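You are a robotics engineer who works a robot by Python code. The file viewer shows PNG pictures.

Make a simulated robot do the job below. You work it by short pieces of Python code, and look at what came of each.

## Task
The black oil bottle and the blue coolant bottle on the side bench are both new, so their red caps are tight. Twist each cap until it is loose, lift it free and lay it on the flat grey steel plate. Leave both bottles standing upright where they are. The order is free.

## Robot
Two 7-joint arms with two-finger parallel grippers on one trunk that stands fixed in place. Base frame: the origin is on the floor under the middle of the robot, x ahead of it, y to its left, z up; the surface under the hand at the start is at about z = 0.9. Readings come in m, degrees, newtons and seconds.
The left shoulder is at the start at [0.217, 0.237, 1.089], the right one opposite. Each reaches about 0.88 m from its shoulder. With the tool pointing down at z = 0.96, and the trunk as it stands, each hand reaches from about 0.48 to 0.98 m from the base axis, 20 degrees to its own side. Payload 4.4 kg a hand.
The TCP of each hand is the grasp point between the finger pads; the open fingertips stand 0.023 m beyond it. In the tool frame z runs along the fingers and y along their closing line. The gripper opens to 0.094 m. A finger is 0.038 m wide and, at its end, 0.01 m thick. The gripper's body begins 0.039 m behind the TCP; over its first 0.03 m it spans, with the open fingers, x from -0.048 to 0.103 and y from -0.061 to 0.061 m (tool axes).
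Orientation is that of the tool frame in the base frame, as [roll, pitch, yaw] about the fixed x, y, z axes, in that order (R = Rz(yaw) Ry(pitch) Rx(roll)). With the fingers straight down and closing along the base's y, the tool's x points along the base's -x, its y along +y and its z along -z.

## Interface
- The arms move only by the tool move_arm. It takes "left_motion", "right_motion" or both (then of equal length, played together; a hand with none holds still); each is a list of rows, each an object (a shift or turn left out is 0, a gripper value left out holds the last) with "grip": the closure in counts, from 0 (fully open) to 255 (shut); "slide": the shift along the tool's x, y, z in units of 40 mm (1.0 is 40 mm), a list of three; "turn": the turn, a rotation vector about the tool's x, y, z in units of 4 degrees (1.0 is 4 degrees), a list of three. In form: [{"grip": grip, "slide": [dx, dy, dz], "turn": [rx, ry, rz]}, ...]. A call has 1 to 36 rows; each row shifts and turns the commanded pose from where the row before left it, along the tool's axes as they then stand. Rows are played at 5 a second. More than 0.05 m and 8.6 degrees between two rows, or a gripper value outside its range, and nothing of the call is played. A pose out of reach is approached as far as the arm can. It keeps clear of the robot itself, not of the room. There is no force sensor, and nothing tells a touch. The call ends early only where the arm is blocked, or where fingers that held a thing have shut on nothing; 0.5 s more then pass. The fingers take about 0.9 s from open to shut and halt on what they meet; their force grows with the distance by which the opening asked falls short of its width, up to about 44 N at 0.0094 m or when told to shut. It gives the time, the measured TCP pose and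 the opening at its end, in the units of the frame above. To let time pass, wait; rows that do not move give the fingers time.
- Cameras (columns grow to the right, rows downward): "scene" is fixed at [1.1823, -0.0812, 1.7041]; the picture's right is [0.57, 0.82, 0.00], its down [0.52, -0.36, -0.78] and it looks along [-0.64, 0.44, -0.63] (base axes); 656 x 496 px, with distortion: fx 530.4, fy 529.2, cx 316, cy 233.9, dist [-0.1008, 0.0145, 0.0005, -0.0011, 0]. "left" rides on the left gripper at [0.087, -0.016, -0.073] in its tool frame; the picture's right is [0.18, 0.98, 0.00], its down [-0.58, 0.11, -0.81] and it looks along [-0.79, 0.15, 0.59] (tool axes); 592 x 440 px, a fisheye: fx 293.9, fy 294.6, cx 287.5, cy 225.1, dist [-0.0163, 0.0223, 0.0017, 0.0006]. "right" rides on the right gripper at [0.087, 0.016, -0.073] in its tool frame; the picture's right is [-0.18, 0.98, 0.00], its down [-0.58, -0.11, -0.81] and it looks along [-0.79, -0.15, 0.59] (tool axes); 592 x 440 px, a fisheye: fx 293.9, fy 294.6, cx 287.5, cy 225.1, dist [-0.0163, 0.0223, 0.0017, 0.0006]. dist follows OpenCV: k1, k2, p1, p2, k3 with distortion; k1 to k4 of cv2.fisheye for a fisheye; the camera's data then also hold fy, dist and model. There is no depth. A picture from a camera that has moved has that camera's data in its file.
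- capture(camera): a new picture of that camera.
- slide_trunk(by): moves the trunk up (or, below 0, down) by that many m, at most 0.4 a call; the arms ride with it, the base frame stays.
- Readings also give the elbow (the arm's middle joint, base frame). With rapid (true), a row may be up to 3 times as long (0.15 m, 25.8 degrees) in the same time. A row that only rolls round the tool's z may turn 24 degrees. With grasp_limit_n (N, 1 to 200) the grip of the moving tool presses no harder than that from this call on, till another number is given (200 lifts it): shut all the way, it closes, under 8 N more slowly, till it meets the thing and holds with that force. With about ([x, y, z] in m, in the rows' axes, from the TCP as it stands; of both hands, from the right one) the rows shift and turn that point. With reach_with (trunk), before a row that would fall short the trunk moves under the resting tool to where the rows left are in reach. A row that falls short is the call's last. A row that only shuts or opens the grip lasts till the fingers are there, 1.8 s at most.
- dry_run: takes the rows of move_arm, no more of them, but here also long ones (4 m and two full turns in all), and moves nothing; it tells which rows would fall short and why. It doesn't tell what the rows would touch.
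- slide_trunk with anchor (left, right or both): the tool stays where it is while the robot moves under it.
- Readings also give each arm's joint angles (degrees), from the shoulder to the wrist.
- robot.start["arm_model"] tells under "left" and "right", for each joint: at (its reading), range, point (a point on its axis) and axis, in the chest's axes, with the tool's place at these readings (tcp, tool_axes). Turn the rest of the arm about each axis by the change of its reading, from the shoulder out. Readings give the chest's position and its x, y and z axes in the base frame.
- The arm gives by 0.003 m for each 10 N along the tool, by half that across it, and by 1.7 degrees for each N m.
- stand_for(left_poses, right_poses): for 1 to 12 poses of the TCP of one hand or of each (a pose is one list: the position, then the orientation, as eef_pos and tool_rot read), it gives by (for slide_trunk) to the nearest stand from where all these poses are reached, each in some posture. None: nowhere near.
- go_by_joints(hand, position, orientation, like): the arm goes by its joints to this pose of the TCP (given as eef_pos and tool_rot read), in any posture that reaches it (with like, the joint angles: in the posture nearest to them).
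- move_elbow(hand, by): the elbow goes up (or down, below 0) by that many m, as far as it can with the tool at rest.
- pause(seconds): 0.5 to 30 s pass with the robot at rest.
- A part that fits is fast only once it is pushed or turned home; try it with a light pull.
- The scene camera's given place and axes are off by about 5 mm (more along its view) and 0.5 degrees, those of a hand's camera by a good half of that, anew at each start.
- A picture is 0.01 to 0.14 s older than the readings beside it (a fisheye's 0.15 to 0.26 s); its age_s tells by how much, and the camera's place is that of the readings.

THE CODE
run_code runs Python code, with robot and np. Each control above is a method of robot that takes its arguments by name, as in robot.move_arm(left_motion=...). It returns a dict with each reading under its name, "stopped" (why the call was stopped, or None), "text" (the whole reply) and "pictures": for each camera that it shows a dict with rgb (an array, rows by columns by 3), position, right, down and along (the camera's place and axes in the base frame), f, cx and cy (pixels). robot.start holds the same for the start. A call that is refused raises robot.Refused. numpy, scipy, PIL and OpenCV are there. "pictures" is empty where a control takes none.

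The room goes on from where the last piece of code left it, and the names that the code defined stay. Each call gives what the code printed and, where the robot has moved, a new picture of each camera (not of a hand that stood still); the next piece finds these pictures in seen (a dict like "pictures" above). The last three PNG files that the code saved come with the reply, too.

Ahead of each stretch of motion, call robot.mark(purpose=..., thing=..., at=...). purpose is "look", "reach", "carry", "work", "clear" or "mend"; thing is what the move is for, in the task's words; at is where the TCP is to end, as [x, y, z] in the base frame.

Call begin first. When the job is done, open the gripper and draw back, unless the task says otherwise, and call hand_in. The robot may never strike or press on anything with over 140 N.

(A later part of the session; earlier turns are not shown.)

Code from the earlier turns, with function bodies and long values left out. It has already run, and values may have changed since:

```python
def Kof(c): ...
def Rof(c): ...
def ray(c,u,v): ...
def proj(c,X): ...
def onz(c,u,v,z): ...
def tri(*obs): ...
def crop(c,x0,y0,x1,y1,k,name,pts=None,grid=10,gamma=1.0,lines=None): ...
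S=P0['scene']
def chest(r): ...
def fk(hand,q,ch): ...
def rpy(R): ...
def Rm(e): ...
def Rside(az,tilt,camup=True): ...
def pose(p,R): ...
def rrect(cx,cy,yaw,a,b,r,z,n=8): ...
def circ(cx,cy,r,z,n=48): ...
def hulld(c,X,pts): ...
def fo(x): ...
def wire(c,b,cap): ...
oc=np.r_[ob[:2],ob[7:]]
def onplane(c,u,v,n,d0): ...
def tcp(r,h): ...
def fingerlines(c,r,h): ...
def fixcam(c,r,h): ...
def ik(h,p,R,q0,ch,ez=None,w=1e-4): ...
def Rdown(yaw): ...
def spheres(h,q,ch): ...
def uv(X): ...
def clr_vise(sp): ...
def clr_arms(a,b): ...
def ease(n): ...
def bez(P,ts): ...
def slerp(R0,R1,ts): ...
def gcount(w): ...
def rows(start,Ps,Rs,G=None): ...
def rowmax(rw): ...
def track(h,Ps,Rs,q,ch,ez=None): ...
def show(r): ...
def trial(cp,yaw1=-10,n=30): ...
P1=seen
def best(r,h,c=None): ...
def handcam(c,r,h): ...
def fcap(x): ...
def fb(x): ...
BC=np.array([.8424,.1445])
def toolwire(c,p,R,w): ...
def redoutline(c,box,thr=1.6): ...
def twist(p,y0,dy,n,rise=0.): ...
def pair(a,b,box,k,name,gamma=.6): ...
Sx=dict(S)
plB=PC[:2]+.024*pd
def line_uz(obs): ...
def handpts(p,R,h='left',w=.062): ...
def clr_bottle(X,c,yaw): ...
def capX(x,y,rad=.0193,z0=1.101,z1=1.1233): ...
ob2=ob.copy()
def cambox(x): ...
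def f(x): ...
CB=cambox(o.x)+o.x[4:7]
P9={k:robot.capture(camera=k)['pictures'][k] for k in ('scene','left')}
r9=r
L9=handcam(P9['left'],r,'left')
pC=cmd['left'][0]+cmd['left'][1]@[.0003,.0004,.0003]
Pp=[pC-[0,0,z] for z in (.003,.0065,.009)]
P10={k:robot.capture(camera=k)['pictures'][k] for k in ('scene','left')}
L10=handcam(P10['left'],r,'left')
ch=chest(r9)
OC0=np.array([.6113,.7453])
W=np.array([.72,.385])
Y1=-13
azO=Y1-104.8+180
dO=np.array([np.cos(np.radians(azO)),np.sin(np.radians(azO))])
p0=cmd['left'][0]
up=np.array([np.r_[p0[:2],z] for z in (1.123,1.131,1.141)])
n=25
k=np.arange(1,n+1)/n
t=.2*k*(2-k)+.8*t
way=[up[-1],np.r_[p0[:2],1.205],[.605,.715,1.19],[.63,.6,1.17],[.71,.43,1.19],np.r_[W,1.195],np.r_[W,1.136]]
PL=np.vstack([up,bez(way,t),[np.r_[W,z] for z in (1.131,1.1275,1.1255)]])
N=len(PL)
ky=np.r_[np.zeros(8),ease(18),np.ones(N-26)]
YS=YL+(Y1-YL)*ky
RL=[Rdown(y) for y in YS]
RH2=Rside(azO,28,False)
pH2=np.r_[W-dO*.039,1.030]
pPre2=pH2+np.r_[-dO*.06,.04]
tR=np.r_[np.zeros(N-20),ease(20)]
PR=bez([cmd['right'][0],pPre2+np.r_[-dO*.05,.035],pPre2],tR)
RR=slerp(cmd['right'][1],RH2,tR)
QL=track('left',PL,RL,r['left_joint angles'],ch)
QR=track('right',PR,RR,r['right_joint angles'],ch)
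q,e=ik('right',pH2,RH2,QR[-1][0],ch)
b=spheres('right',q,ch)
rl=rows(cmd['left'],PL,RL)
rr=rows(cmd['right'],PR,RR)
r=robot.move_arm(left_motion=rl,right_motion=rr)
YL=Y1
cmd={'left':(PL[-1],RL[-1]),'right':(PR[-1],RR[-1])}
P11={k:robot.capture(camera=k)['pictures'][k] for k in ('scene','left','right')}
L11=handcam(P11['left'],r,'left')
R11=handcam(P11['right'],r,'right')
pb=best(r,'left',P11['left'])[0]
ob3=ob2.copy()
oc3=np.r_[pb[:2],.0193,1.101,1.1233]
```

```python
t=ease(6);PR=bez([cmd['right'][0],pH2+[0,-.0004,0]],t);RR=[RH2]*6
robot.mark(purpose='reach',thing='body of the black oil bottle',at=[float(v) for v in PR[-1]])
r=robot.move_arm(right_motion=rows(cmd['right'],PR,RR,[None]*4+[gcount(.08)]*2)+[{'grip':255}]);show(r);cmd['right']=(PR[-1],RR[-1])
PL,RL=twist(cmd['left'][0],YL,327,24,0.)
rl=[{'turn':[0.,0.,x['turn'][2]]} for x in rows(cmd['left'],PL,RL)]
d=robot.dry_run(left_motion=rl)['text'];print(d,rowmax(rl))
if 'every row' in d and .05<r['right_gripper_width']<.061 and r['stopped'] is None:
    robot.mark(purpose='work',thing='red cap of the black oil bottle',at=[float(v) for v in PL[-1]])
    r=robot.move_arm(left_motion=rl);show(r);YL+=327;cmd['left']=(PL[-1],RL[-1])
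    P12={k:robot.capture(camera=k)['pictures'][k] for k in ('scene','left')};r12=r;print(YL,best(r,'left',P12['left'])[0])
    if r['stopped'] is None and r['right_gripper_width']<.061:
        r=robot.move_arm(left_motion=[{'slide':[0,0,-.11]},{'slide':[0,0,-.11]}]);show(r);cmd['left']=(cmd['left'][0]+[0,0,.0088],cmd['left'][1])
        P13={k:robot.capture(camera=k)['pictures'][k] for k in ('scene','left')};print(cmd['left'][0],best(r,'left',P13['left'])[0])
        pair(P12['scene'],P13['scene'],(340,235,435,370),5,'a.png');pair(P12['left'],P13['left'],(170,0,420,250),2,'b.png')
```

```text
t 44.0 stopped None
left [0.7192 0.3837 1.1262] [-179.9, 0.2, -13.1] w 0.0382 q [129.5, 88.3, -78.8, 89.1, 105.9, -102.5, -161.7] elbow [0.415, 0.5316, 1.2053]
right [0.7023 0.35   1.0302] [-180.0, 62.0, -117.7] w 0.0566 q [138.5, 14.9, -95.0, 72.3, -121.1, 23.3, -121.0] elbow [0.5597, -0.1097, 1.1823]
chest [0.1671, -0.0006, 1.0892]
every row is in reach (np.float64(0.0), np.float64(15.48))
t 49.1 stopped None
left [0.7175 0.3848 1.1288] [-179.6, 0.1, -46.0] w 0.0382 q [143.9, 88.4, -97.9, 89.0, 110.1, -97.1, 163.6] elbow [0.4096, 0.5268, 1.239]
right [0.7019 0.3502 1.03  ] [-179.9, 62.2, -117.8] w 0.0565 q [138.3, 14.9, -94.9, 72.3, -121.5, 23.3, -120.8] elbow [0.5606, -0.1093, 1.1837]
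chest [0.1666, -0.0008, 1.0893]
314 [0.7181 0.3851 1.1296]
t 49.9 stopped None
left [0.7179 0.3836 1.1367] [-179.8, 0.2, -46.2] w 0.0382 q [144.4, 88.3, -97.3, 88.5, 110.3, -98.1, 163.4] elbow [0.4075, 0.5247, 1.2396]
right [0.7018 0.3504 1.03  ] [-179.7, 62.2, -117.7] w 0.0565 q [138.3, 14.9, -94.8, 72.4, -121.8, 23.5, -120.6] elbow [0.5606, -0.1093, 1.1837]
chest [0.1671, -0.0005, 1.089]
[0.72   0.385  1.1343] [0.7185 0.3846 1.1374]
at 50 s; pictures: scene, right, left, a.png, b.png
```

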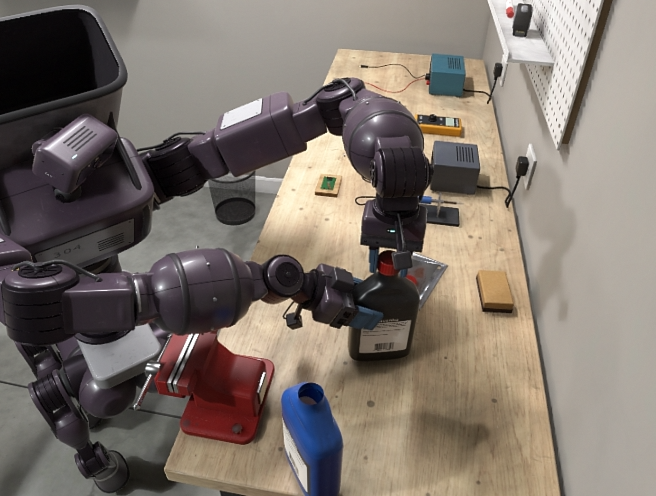

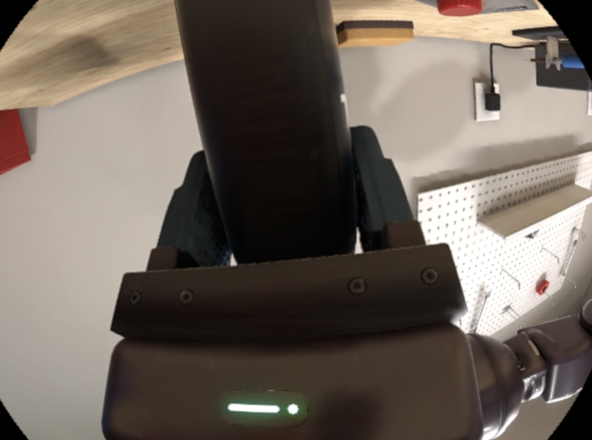

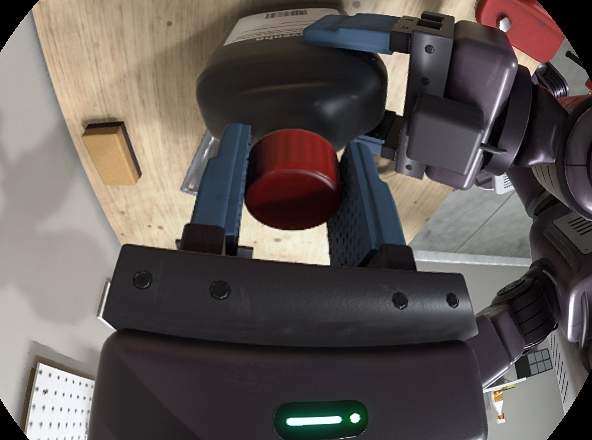

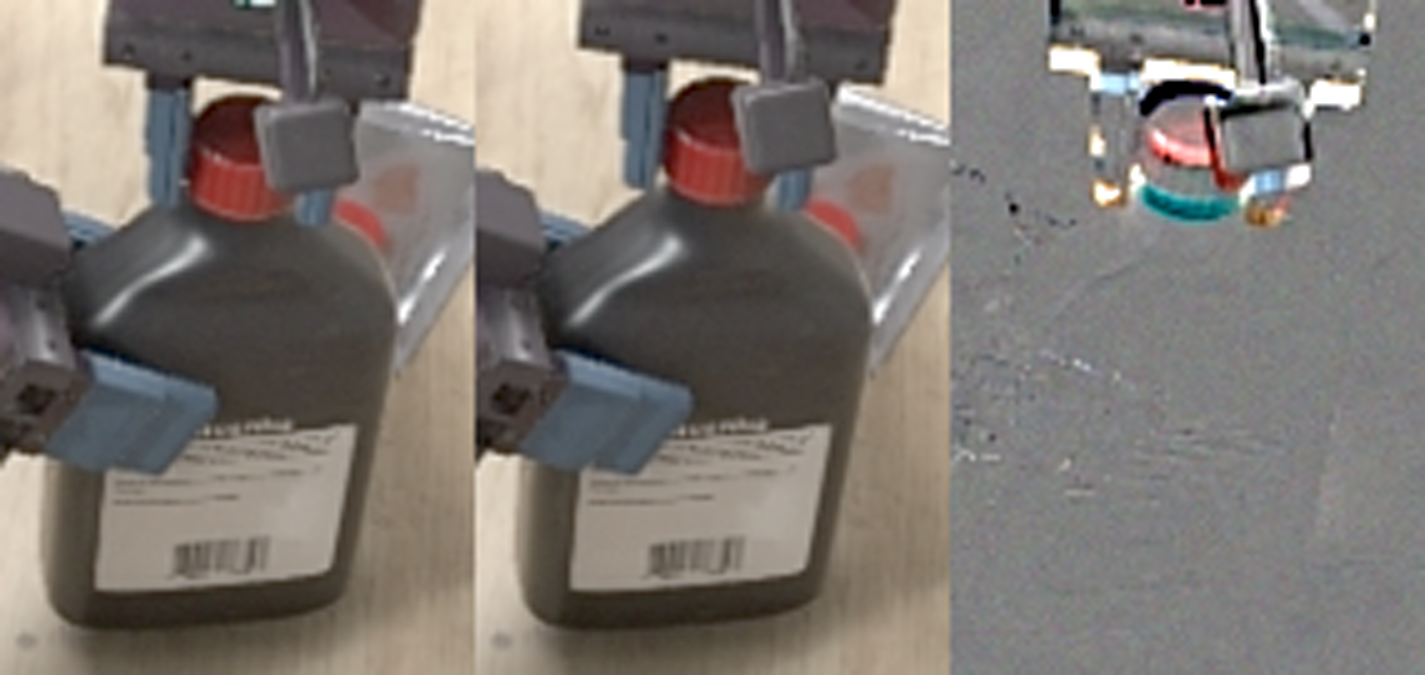

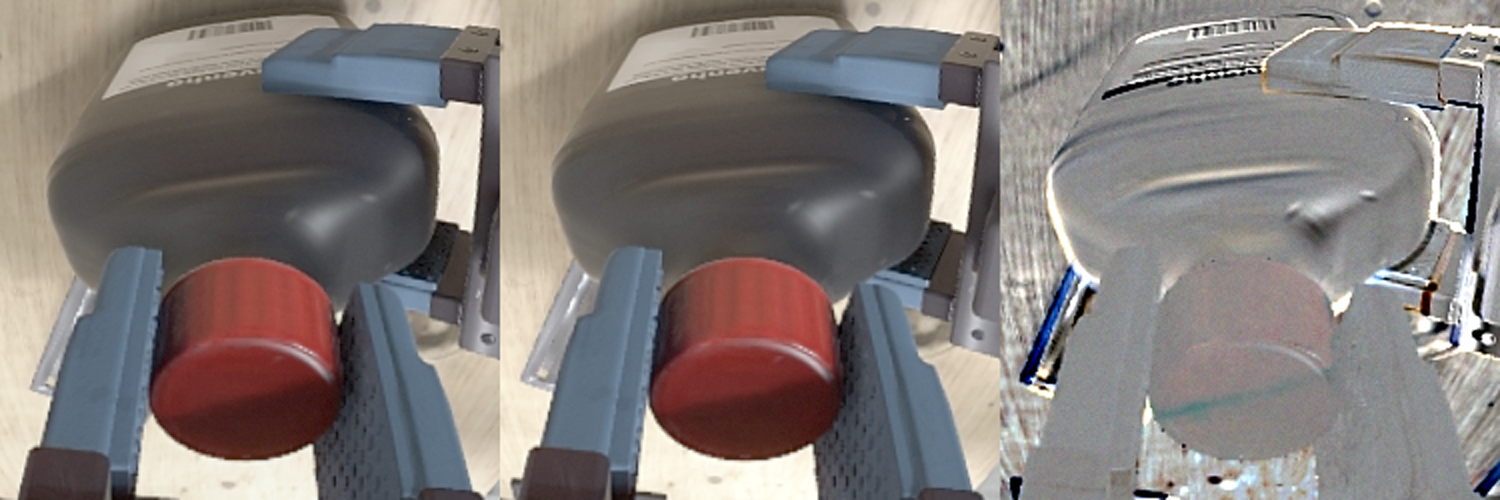

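```python
ch=chest(r);cmd['left']=(np.array([.7185,.3846,1.1372]),Rdown(YL));p0=cmd['left'][0]
up=np.array([p0+[0,0,z] for z in (.005,.014,.026)])
n=19;t=ease(n);k=np.arange(1,n+1)/n;t=.3*k*(2-k)+.7*t
PL=np.vstack([up,bez([up[-1],up[-1]+[0,0,.05],[.66,.49,1.2],np.r_[plB,1.16],np.r_[plB,1.05],np.r_[plB,.93]],t),[np.r_[plB,.9268]]]);N=len(PL)
Y1=294;YS=YL+(Y1-YL)*np.r_[np.zeros(3),ease(12),np.ones(N-15)];RL=[Rdown(y) for y in YS]
pBack2=pH2+np.r_[-dO*.095,.06]
tR=np.r_[np.zeros(N-10),ease(10)];PR=bez([cmd['right'][0],pBack2],tR);RR=[RH2]*N;GR=[None]*5+[0]*(N-5)
QL=track('left',PL,RL,r['left_joint angles'],ch);QR=track('right',PR,RR,r['right_joint angles'],ch)
cb=[];ca=[];cv=[]
for i in range(N):
    a,b=spheres('left',QL[i][0],ch),spheres('right',QR[i][0],ch)
    cb.append(clr_bottle(np.vstack([handpts(PL[i],RL[i],w=.04),PL[i]+CB@RL[i].T]),W,azO));ca.append(clr_arms(a,b)[0]);cv.append(clr_vise(b))
print(np.c_[PL,cb,ca,cv].round(3))
rl=rows(cmd['left'],PL,RL);rr=rows(cmd['right'],PR,RR,GR);d=robot.dry_run(left_motion=rl,right_motion=rr)['text'];print(rowmax(rl),d)
if 'every row' in d and min(cb[3:])>.02 and min(ca)>.02 and min(cv)>.025:
    robot.mark(purpose='carry',thing='red cap of the black oil bottle, onto the steel plate',at=[float(v) for v in PL[-1]])
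    r=robot.move_arm(left_motion=rl,right_motion=rr);show(r);YL=Y1
    cmd={'left':(PL[-1],RL[-1]),'right':(PR[-1],RR[-1])}
    P14={k:robot.capture(camera=k)['pictures'][k] for k in ('scene','left','right')};r14=r;print(cmd['left'][0],best(r,'left',P14['left'])[0])
    R14=handcam(P14['right'],r,'right');crop(R14,230,0,380,220,4,'a.png',lines=wire(R14,ob3,np.r_[ob3[:2],.0172,1.101,1.121]),gamma=.6)
```

```text
[[0.718 0.385 1.142 0.    0.031 0.039]
 [0.718 0.385 1.151 0.005 0.038 0.039]
 [0.718 0.385 1.163 0.017 0.048 0.039]
 [0.716 0.39  1.178 0.032 0.063 0.039]
 [0.705 0.408 1.189 0.042 0.078 0.039]
 [0.691 0.434 1.191 0.048 0.093 0.039]
 [0.677 0.459 1.187 0.062 0.108 0.039]
 [0.664 0.483 1.179 0.081 0.124 0.039]
 [0.652 0.506 1.168 0.092 0.138 0.039]
 [0.64  0.526 1.154 0.094 0.145 0.039]
 [0.631 0.544 1.137 0.09  0.152 0.039]
 [0.622 0.559 1.118 0.09  0.154 0.039]
 [0.616 0.571 1.097 0.085 0.143 0.039]
 [0.611 0.58  1.074 0.079 0.132 0.04 ]
 [0.608 0.586 1.052 0.075 0.125 0.045]
 [0.605 0.59  1.029 0.072 0.125 0.052]
 [0.604 0.592 1.007 0.068 0.13  0.058]
 [0.603 0.594 0.986 0.068 0.14  0.058]
 [0.603 0.594 0.965 0.068 0.154 0.045]
 [0.603 0.595 0.946 0.068 0.17  0.034]
 [0.603 0.595 0.934 0.068 0.187 0.024]
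 [0.603 0.595 0.93  0.068 0.196 0.019]
 [0.603 0.595 0.927 0.068 0.2   0.018]]
(np.float64(0.0293), np.float64(2.11)) every row is in reach
at 50 s; pictures: scene
```

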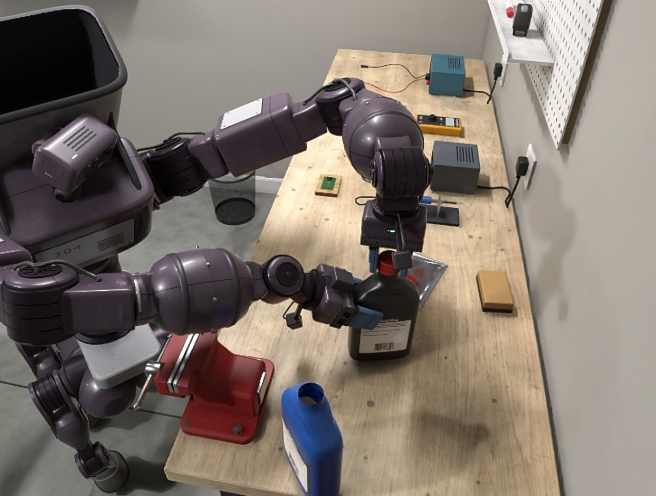

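```python
pBack2=pH2+np.r_[-dO*.08,.06];PR=bez([cmd['right'][0],pBack2],tR)
QR=track('right',PR,RR,r['right_joint angles'],ch)
cv=[clr_vise(spheres('right',q,ch)) for q,e in QR];print(np.round(cv,3))
rr=rows(cmd['right'],PR,RR,GR);d=robot.dry_run(left_motion=rl,right_motion=rr)['text'];print(d)
if 'every row' in d and min(cv)>.025:
    robot.mark(purpose='carry',thing='red cap of the black oil bottle, onto the steel plate',at=[float(v) for v in PL[-1]])
    r=robot.move_arm(left_motion=rl,right_motion=rr);show(r);YL=Y1
    cmd={'left':(PL[-1],RL[-1]),'right':(PR[-1],RR[-1])}
    P14={k:robot.capture(camera=k)['pictures'][k] for k in ('scene','left','right')};r14=r;print(cmd['left'][0],best(r,'left',P14['left'])[0])
    R14=handcam(P14['right'],r,'right');crop(R14,230,0,380,220,4,'a.png',lines=wire(R14,ob3,np.r_[ob3[:2],.0172,1.101,1.121]),gamma=.6)
    S14=dict(P14['scene']);S14['position']=Sx['position'];crop(S14,335,230,455,370,6,'b.png',lines=wire(S14,ob3,np.r_[ob3[:2],.0172,1.101,1.121])[3:],gamma=.6)
```

```text
[0.039 0.039 0.039 0.039 0.039 0.039 0.039 0.039 0.039 0.039 0.039 0.039 0.039 0.041 0.045 0.052 0.059 0.061 0.055 0.045 0.036 0.032 0.031]
every row is in reach
t 54.9 stopped None
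left [0.6051 0.5956 0.9257] [-180.0, 0.0, -66.2] w 0.0382 q [122.3, 112.5, -106.8, 95.8, 103.5, -73.0, 119.4] elbow [0.2683, 0.5994, 1.1834]
right [0.6633 0.2795 1.0895] [-179.9, 62.2, -117.7] w 0.094 q [141.5, 28.4, -91.0, 91.9, -124.2, 30.0, -115.6] elbow [0.5693, -0.1891, 1.2281]
chest [0.1659, -0.0004, 1.0898]
[0.6027 0.5945 0.9268] [0.6046 0.5955 0.9267]
at 55 s; pictures: scene, right, left, a.png, b.png
```

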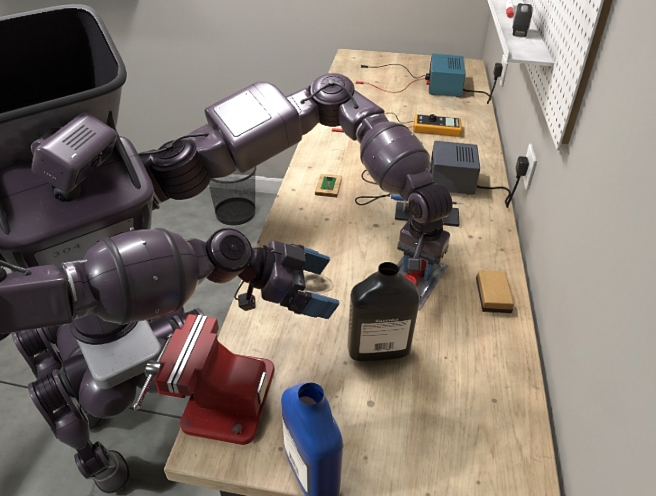

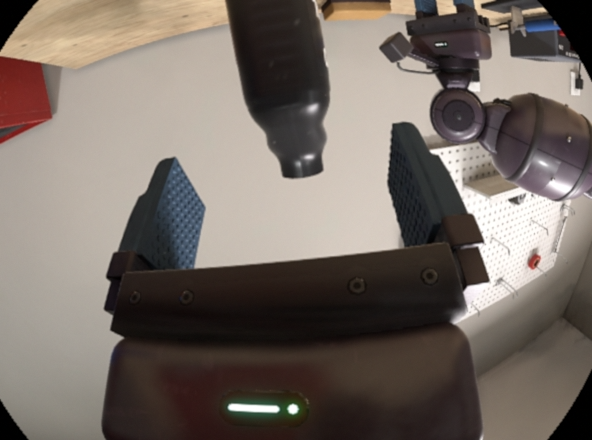

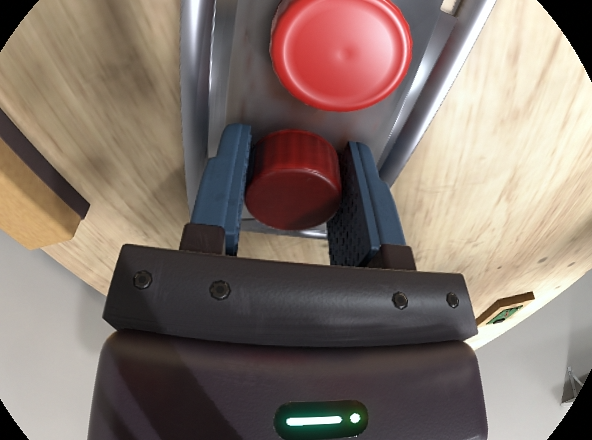

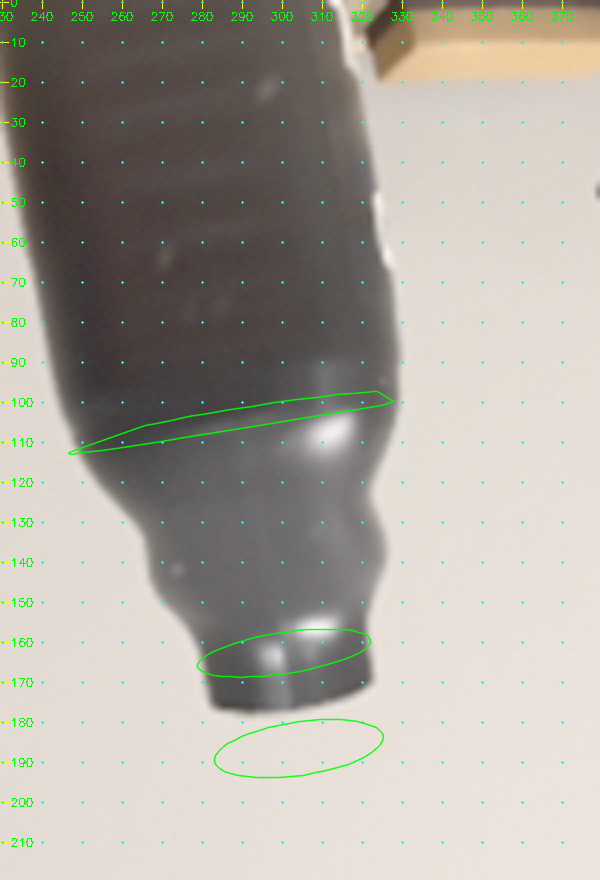

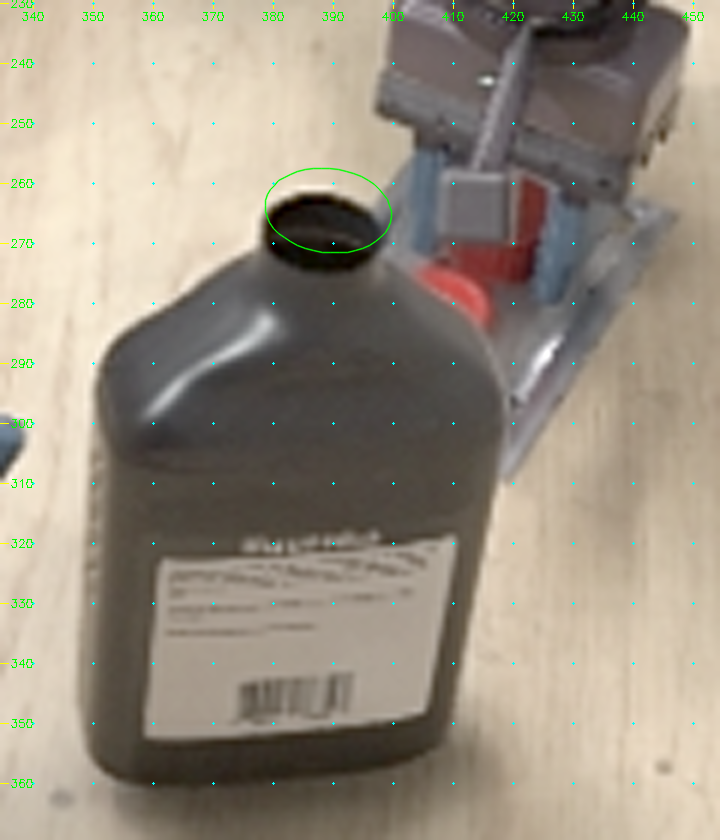

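```python
ch=chest(r);cmd['left']=(np.array([.6038,.5951,.9267]),Rdown(YL));p0=cmd['left'][0];NK=np.array([.7187,.3844])
n=21;t=ease(n)
PL=bez([p0,p0+[0,0,.17],[.605,.59,1.2],[.66,.49,1.2],np.r_[NK,1.22],np.r_[NK,1.19],np.r_[NK,1.1215]],t);Y1=242.2
RL=[Rdown(YL+(Y1-YL)*k) for k in np.r_[np.zeros(3),ease(14),np.ones(4)]]
cb=[clr_bottle(np.vstack([handpts(p,R),p+CB@R.T]),NK,azO) for p,R in zip(PL,RL)];QL=track('left',PL,RL,r['left_joint angles'],ch)
ca=[clr_arms(spheres('left',q,ch),spheres('right',r['right_joint angles'],ch))[0] for q,e in QL]
print(np.c_[PL,cb,ca].round(3))
rl=rows(cmd['left'],PL,RL);d=robot.dry_run(left_motion=rl)['text'];print(d,rowmax(rl))
if 'every row' in d and min(cb[:-4])>.02 and min(cb)>.006 and min(ca)>.03:
    robot.mark(purpose='clear',thing='red cap of the black oil bottle',at=[float(v) for v in p0])
    r=robot.move_arm(left_motion=[{'grip':gcount(.062)}]);print(r['left_gripper_width'],r['left_eef_pos'])
    robot.mark(purpose='reach',thing='neck of the black oil bottle',at=[float(v) for v in PL[-1]])
    r=robot.move_arm(left_motion=rl);show(r);cmd['left']=(PL[-1],RL[-1]);YL=Y1
    P15={k:robot.capture(camera=k)['pictures'][k] for k in ('scene','left','right')};r15=r;pb,Rb=best(r,'left',P15['left']);print(cmd['left'][0],pb)
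    L15=handcam(P15['left'],r,'left');crop(L15,190,70,400,250,5,'a.png',lines=wire(L15,ob3,np.r_[pb[:2],.0168,1.099,1.111])[2:],gamma=.5)
    crop(P15['right'],230,110,380,240,6,'b.png',gamma=.6)
```

```text
[[0.604 0.595 0.932 0.068 0.186]
 [0.604 0.595 0.948 0.068 0.181]
 [0.604 0.595 0.973 0.067 0.175]
 [0.604 0.594 0.999 0.067 0.171]
 [0.605 0.592 1.025 0.073 0.166]
 [0.607 0.589 1.051 0.08  0.163]
 [0.609 0.584 1.077 0.086 0.161]
 [0.613 0.577 1.102 0.097 0.161]
 [0.619 0.567 1.126 0.1   0.162]
 [0.626 0.552 1.146 0.105 0.162]
 [0.636 0.535 1.164 0.097 0.162]
 [0.647 0.515 1.177 0.086 0.16 ]
 [0.658 0.494 1.187 0.074 0.153]
 [0.671 0.471 1.193 0.059 0.143]
 [0.683 0.448 1.196 0.05  0.132]
 [0.696 0.425 1.195 0.048 0.121]
 [0.708 0.404 1.186 0.04  0.108]
 [0.716 0.389 1.167 0.022 0.085]
 [0.719 0.385 1.142 0.011 0.066]
 [0.719 0.384 1.127 0.011 0.055]
 [0.719 0.384 1.122 0.009 0.052]]
every row is in reach (np.float64(0.0264), np.float64(4.5))
0.0623 [0.6048, 0.5952, 0.9261]
t 60.1 stopped None
left [0.7185 0.3827 1.1177] [-179.9, -0.1, -118.0] w 0.0623 q [133.7, 88.9, -85.8, 90.3, 107.3, -99.0, 93.2] elbow [0.4101, 0.5333, 1.2159]
right [0.6636 0.2794 1.0892] [-179.8, 62.3, -117.5] w 0.094 q [141.7, 28.5, -90.9, 92.0, -124.2, 30.2, -115.5] elbow [0.5693, -0.1891, 1.2281]
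chest [0.1675, -0.0002, 1.0897]
[0.7187 0.3844 1.1215] [0.7182 0.3827 1.1183]
at 60 s; pictures: scene, left, a.png, b.png
```

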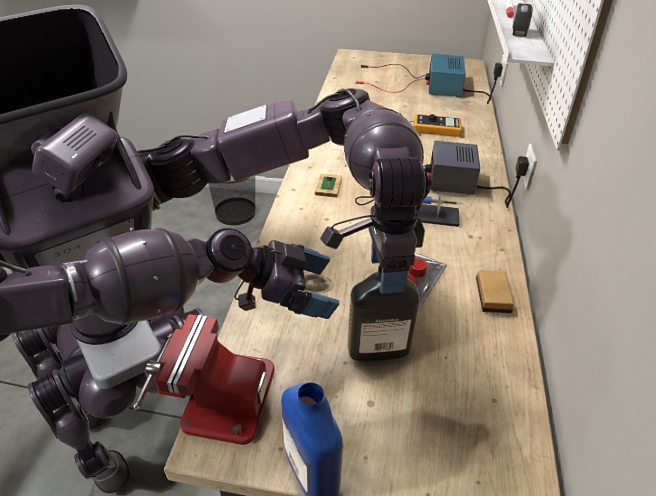

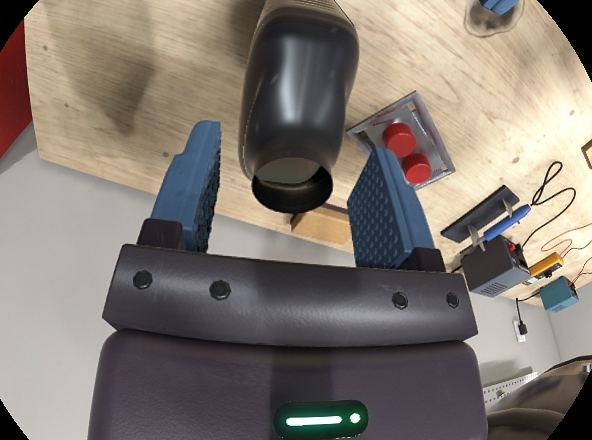

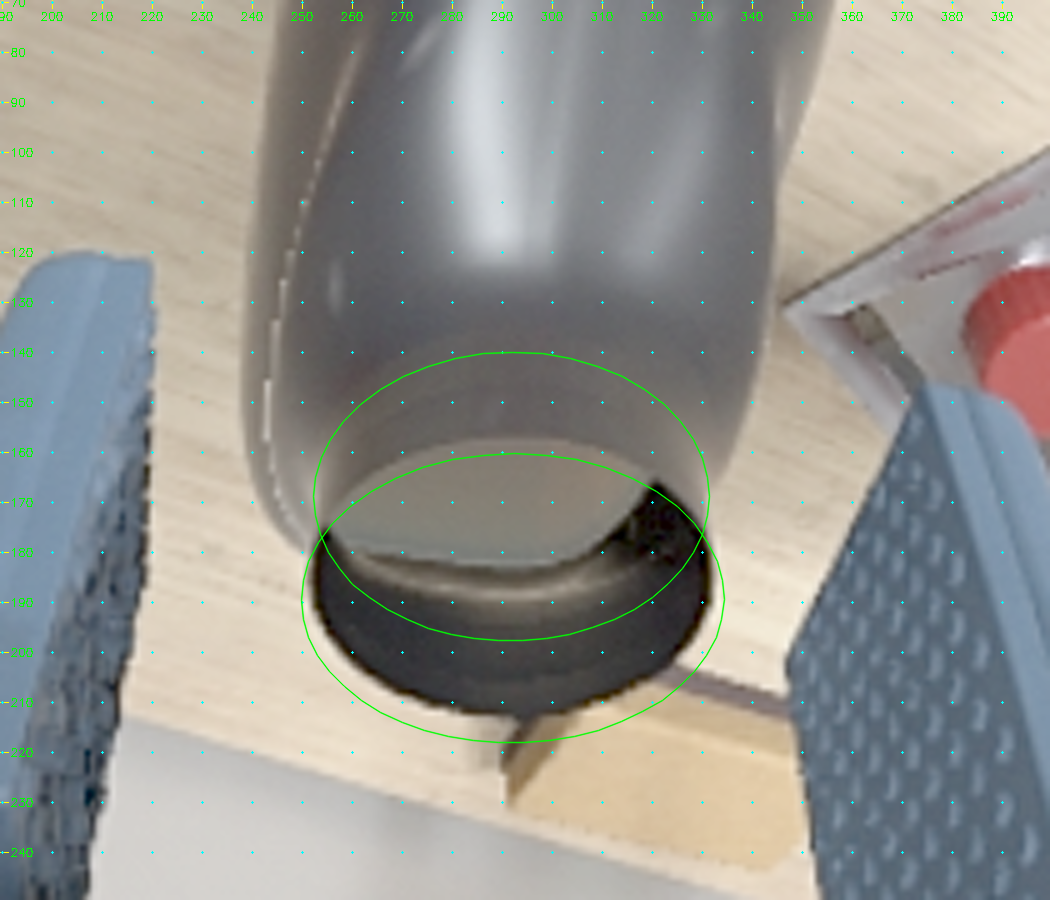

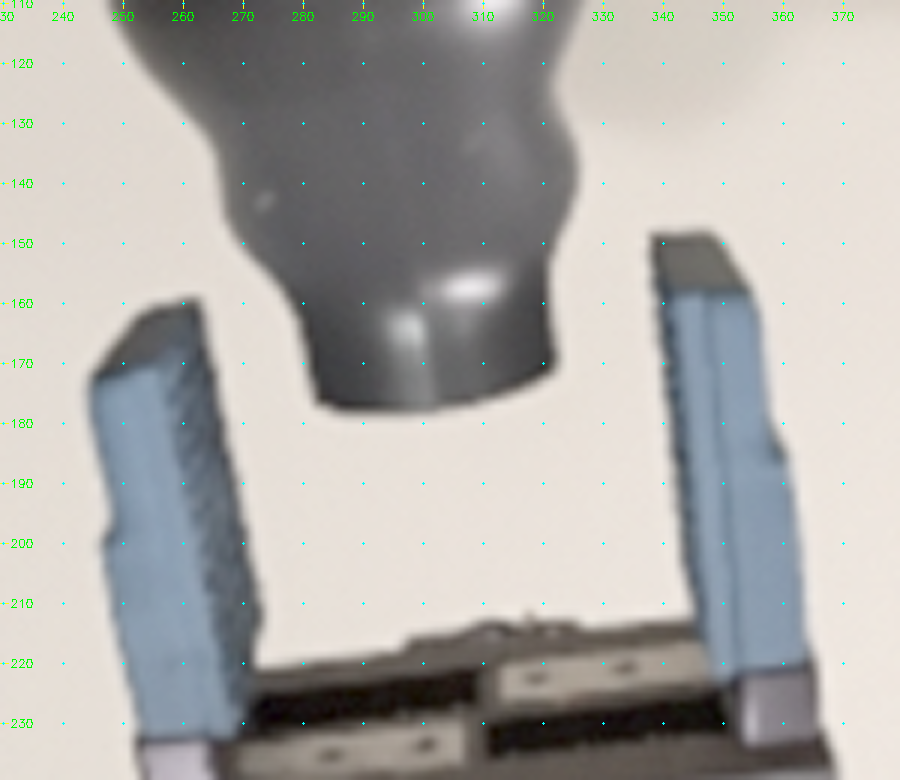

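```python
cmd['left']=(pb.copy(),Rdown(YL));ZG=pb[2]
robot.mark(purpose='carry',thing='black oil bottle, back to its place',at=[float(OC0[0]),float(OC0[1]),float(ZG)])
PL=np.array([pb+[0,0,z] for z in (.003,.008,.012)]);RL=[Rdown(YL)]*3
r=robot.move_arm(left_motion=[{'grip':255}]+rows(cmd['left'],PL,RL));show(r);cmd['left']=(PL[-1],RL[-1])
P16={k:robot.capture(camera=k)['pictures'][k] for k in ('scene','left','right')};r16=r;print(cmd['left'][0],best(r,'left',P16['left'])[0])
pair(P15['right'],P16['right'],(220,0,380,250),3,'a.png');pair(P15['left'],P16['left'],(190,0,400,250),2,'b.png')
```

```text
t 62.2 stopped None
left [0.7193 0.384  1.1319] [-179.9, -0.1, -118.0] w 0.0374 q [134.6, 88.6, -84.9, 89.1, 107.5, -100.8, 92.9] elbow [0.4118, 0.5327, 1.2168]
right [0.6639 0.2795 1.0896] [-179.8, 62.3, -117.5] w 0.094 q [141.7, 28.5, -90.9, 92.0, -124.2, 30.2, -115.5] elbow [0.5645, -0.1858, 1.2318]
chest [0.1678, -0.0, 1.0896]
[0.7182 0.3827 1.1303] [0.7192 0.3841 1.1319]
at 62 s; pictures: scene, left, a.png, b.png
```

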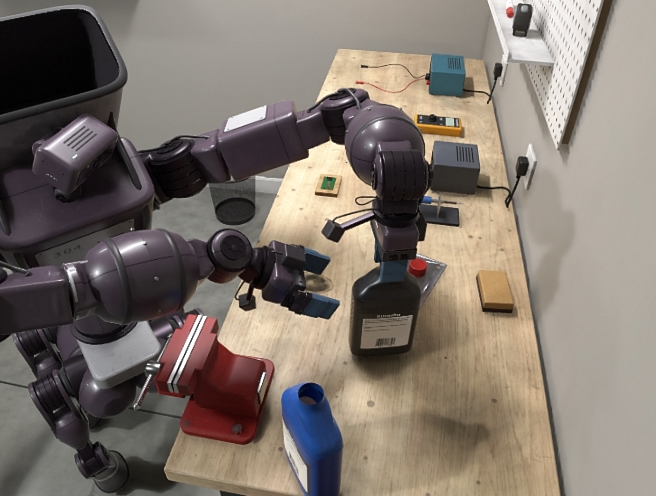

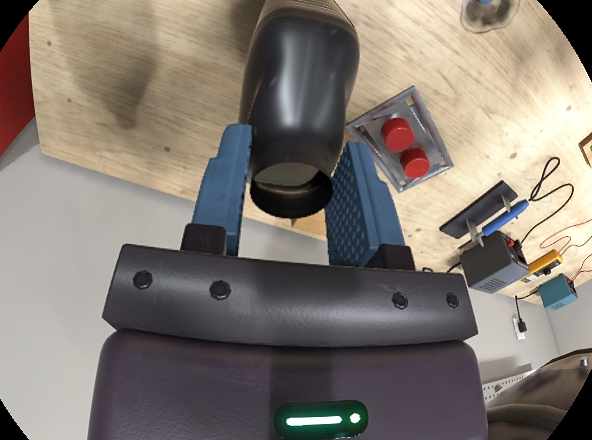

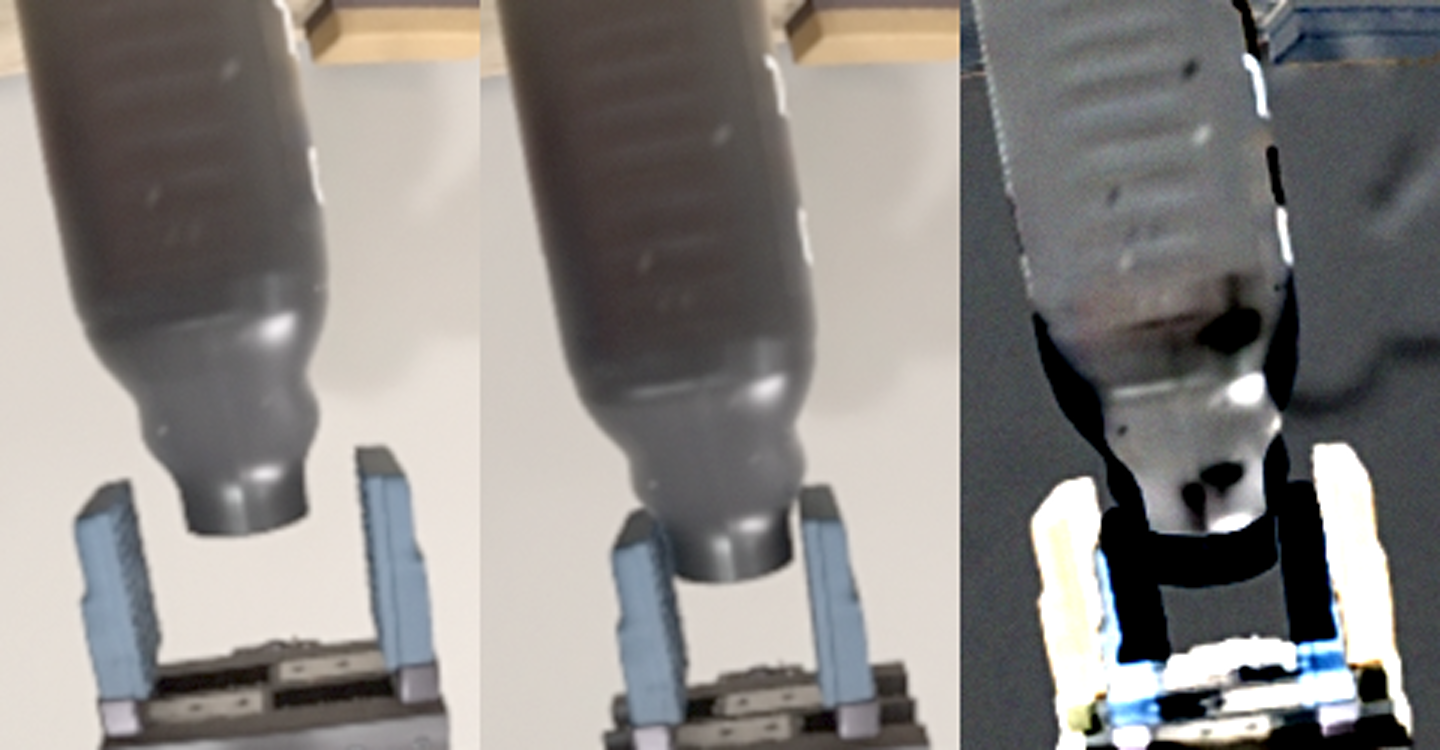

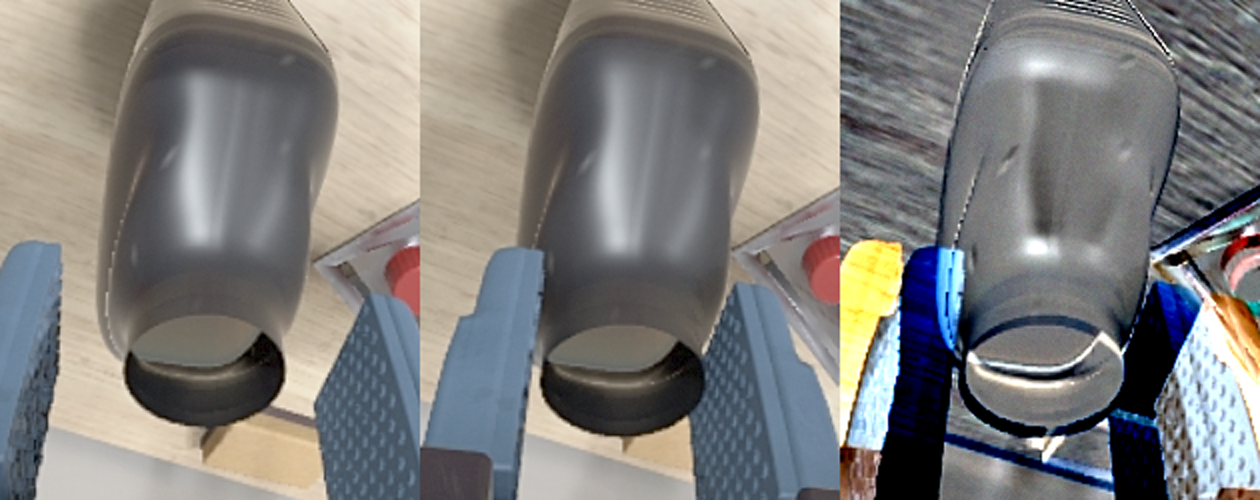

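```python
ch=chest(r);p0=np.array([.7192,.3841,1.1319]);cmd['left']=(p0,Rdown(YL));Y1=YL+75
n=29;t=ease(n)
way=[p0,np.r_[p0[:2],1.20],[.715,.41,1.19],[.655,.56,1.16],[.615,.70,1.19],np.r_[OC0,1.20],np.r_[OC0,1.127]]
PL=np.vstack([bez(way,t),[np.r_[OC0,z] for z in (1.1235,1.120,1.1175)]]);N=len(PL)
YS=YL+75*np.r_[np.zeros(4),ease(19),np.ones(N-23)];RL=[Rdown(y) for y in YS]
QL=track('left',PL,RL,r['left_joint angles'],ch);pr,Rr=tcp(r,'right')
cb=[clr_bottle(handpts(pr,Rr,'right',.094)-[0,0,p[2]-1.118],p[:2],y) for p,y in zip(PL,YS)]
cu=[uv(np.vstack([handpts(p,R),p+CB@R.T]))[:,0].max() for p,R in zip(PL,RL)]
print(np.c_[PL,YS,cb,cu][::2].round(3))
rl=rows(cmd['left'],PL,RL);d=robot.dry_run(left_motion=rl)['text'];print(d,rowmax(rl),QL[-1])
if 'every row' in d and min(cb)>.02 and max(cu)<1.055:
    robot.mark(purpose='carry',thing='black oil bottle, back to its place',at=[float(v) for v in PL[-1]])
    r=robot.move_arm(left_motion=rl);show(r);cmd['left']=(PL[-1],RL[-1]);YL=Y1
    P17={k:robot.capture(camera=k)['pictures'][k] for k in ('scene','left','right')};r17=r;print(cmd['left'][0],best(r,'left',P17['left'])[0])
    pair(P1['scene'],P17['scene'],(440,140,520,280),5,'a.png',gamma=.5);pair(P16['left'],P17['left'],(190,0,400,250),2,'b.png')
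```

```text
[[  0.719   0.384   1.134 242.2     0.032   0.844]
 [  0.719   0.386   1.154 242.2     0.032   0.845]
 [  0.712   0.409   1.176 243.109   0.044   0.857]
 [  0.701   0.441   1.18  250.155   0.065   0.877]
 [  0.69    0.474   1.181 259.245   0.088   0.897]
 [  0.679   0.506   1.181 268.336   0.113   0.915]
 [  0.668   0.539   1.181 277.427   0.141   0.931]
 [  0.658   0.572   1.181 286.518   0.171   0.946]
 [  0.647   0.605   1.181 295.609   0.203   0.959]
 [  0.638   0.638   1.181 304.7     0.237   0.971]
 [  0.628   0.671   1.18  313.564   0.272   0.981]
 [  0.62    0.704   1.177 317.2     0.307   0.999]
 [  0.613   0.735   1.163 317.2     0.336   1.016]
 [  0.611   0.745   1.137 317.2     0.347   1.022]
 [  0.611   0.745   1.127 317.2     0.347   1.022]
 [  0.611   0.745   1.12  317.2     0.348   1.022]]
every row is in reach (np.float64(0.0172), np.float64(4.55)) (array([ 131.0901,  105.7594,  -92.0744,   54.125 ,   98.9523, -102.9007,  113.8057]), np.float64(2.3813981648369515e-07))
t 69.0 stopped None
left [0.6121 0.7445 1.1187] [179.8, -0.2, -42.9] w 0.0367 q [127.7, 105.1, -89.2, 53.4, 99.1, -103.1, 113.6] elbow [0.3181, 0.5841, 1.2016]
right [0.6629 0.281  1.0888] [-180.0, 62.3, -117.8] w 0.094 q [140.9, 28.3, -91.1, 91.7, -124.5, 29.8, -115.5] elbow [0.5659, -0.1856, 1.2275]
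chest [0.1662, -0.0, 1.0916]
[0.6113 0.7453 1.1175] [0.6125 0.745  1.1194]
at 69 s; pictures: scene, left, a.png, b.png
```

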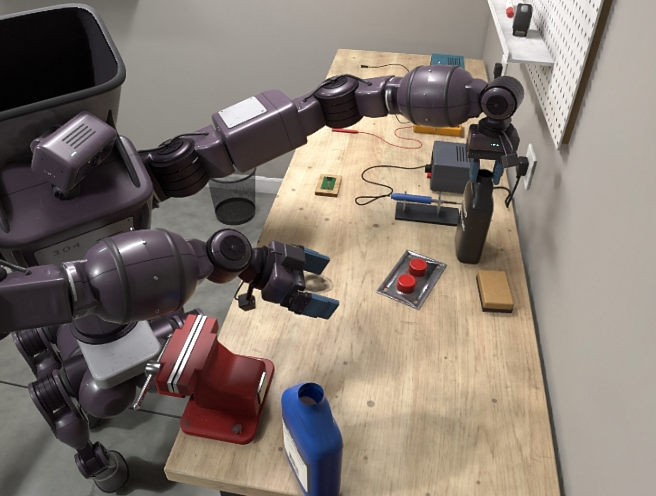

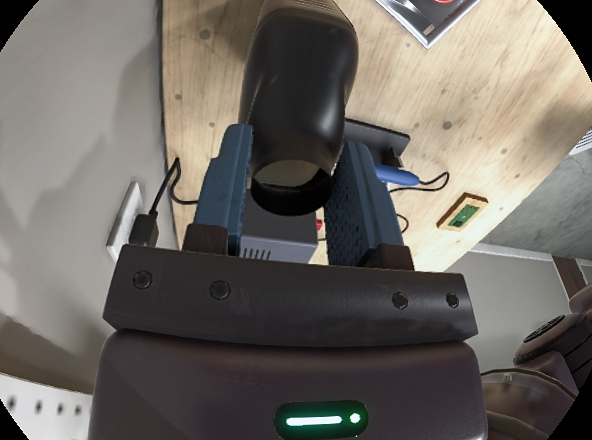

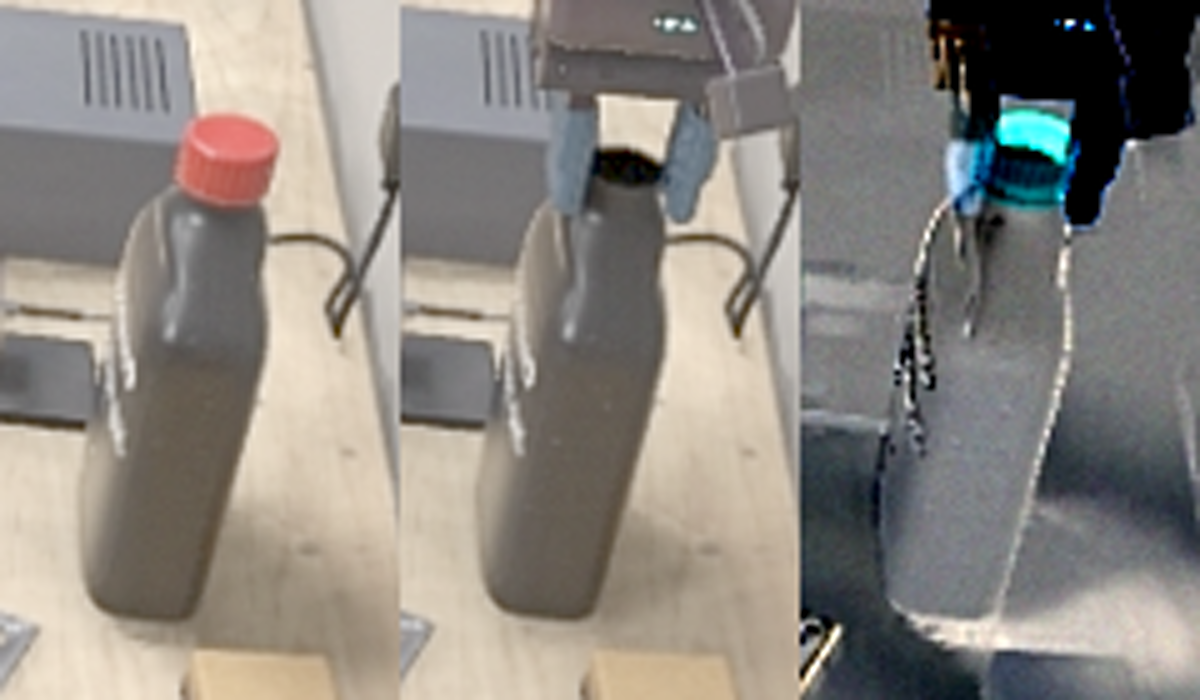

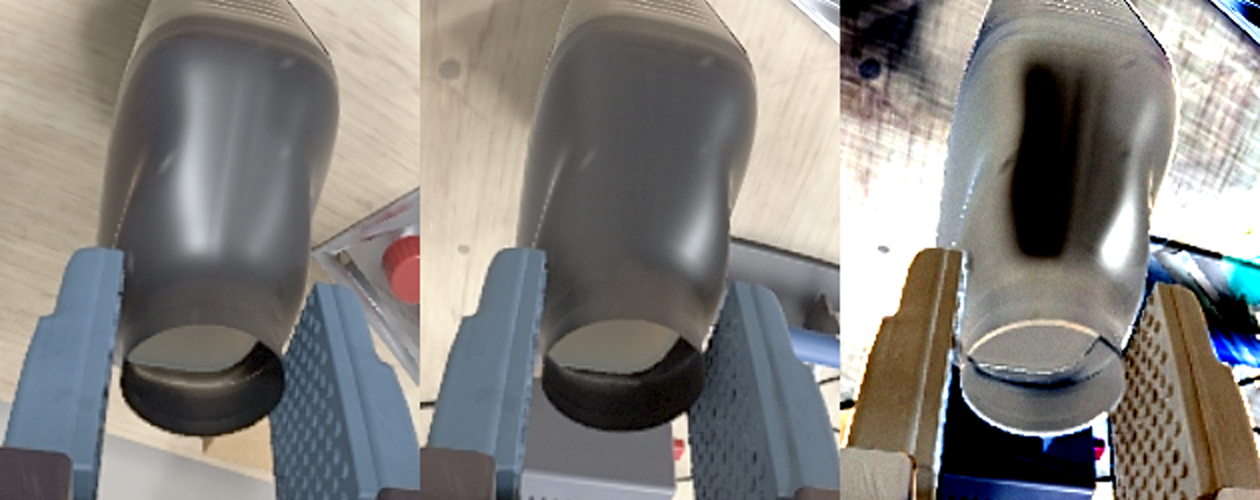

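```python
p0=cmd['left'][0];t=ease(10)
PL=bez([p0,p0+[0,0,.06],p0+[-.005,-.015,.065],[.55,.58,1.185]],t);RL=[cmd['left'][1]]*10
print(PL.round(3))
rl=[{'grip':0}]+rows(cmd['left'],PL,RL);d=robot.dry_run(left_motion=rl)['text'];print(d)
if 'every row' in d:
    robot.mark(purpose='clear',thing='black oil bottle',at=[float(v) for v in PL[-1]])
    r=robot.move_arm(left_motion=rl);show(r)
    F=robot.capture(camera='scene')['pictures']['scene']
    pair(S,F,(365,130,530,320),3,'a.png',gamma=.7);pair(S,F,(130,305,360,496),2,'b.png',gamma=.7)
```

```text
[[0.611 0.745 1.123]
 [0.611 0.744 1.141]
 [0.607 0.733 1.165]
 [0.598 0.708 1.176]
 [0.588 0.681 1.181]
 [0.578 0.654 1.183]
 [0.568 0.627 1.184]
 [0.558 0.602 1.185]
 [0.552 0.585 1.185]
 [0.55  0.58  1.185]]
every row is in reach
t 72.1 stopped None
left [0.5507 0.5787 1.1838] [-179.9, 0.0, -42.8] w 0.0939 q [140.3, 117.4, -82.5, 93.9, 104.5, -115.5, 146.4] elbow [0.2401, 0.5997, 1.1902]
right [0.6638 0.2799 1.0906] [-179.7, 62.2, -117.5] w 0.094 q [141.6, 28.5, -90.9, 92.0, -124.2, 30.2, -115.6] elbow [0.5674, -0.1876, 1.2295]
chest [0.1669, -0.0005, 1.0889]
at 72 s; pictures: scene, left, a.png, b.png
```

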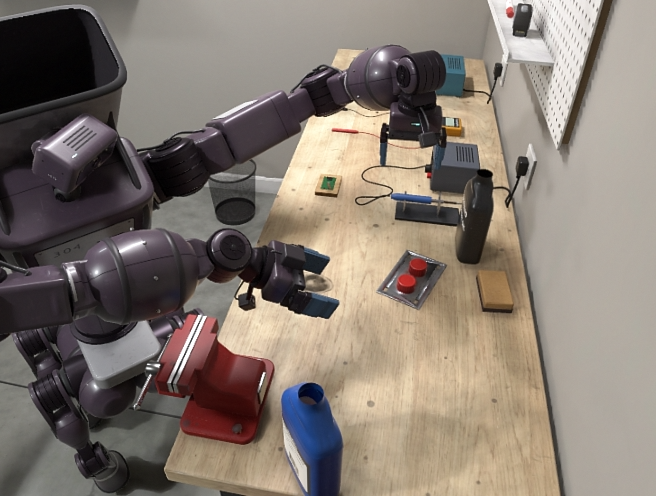

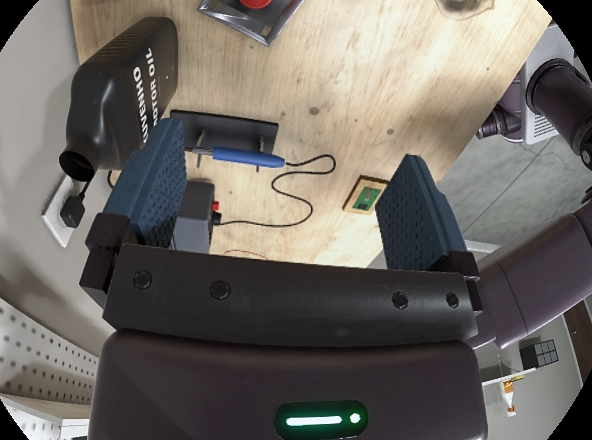

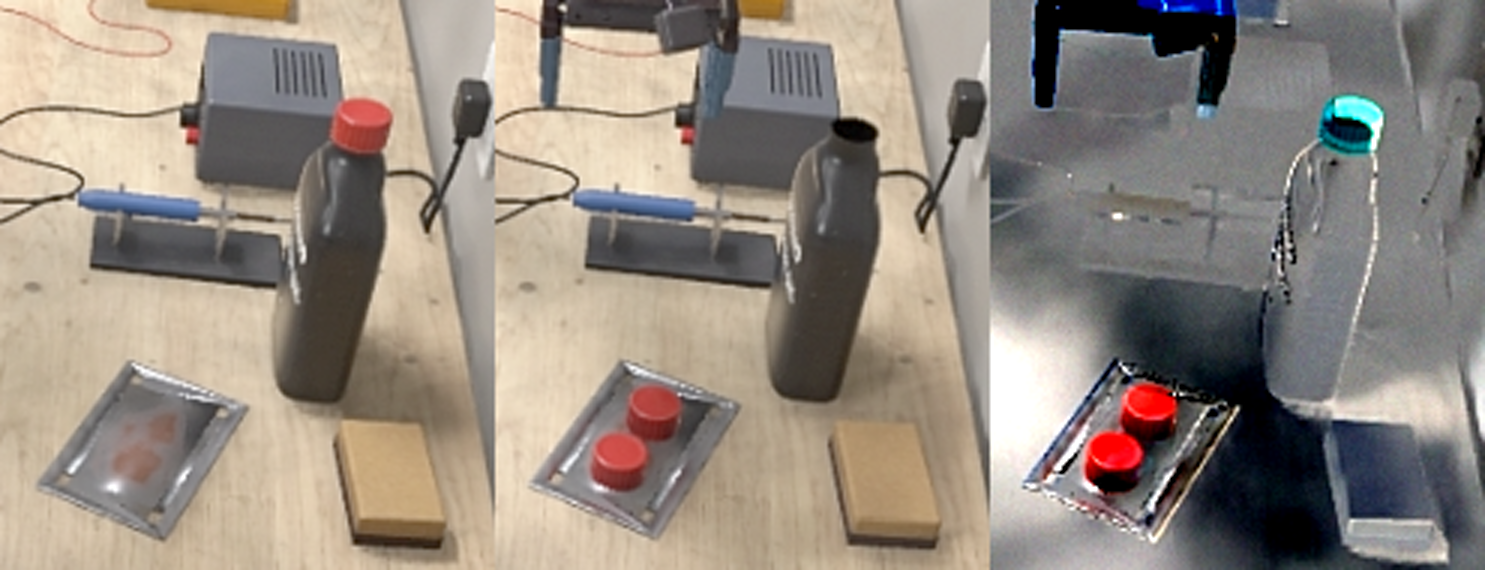

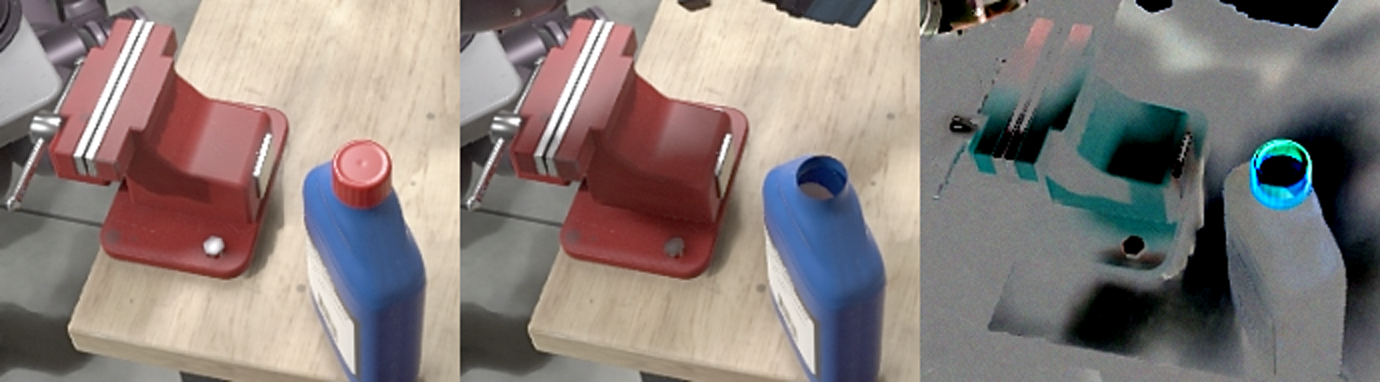

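Request:
hand_in()

```text
Handed in.
```

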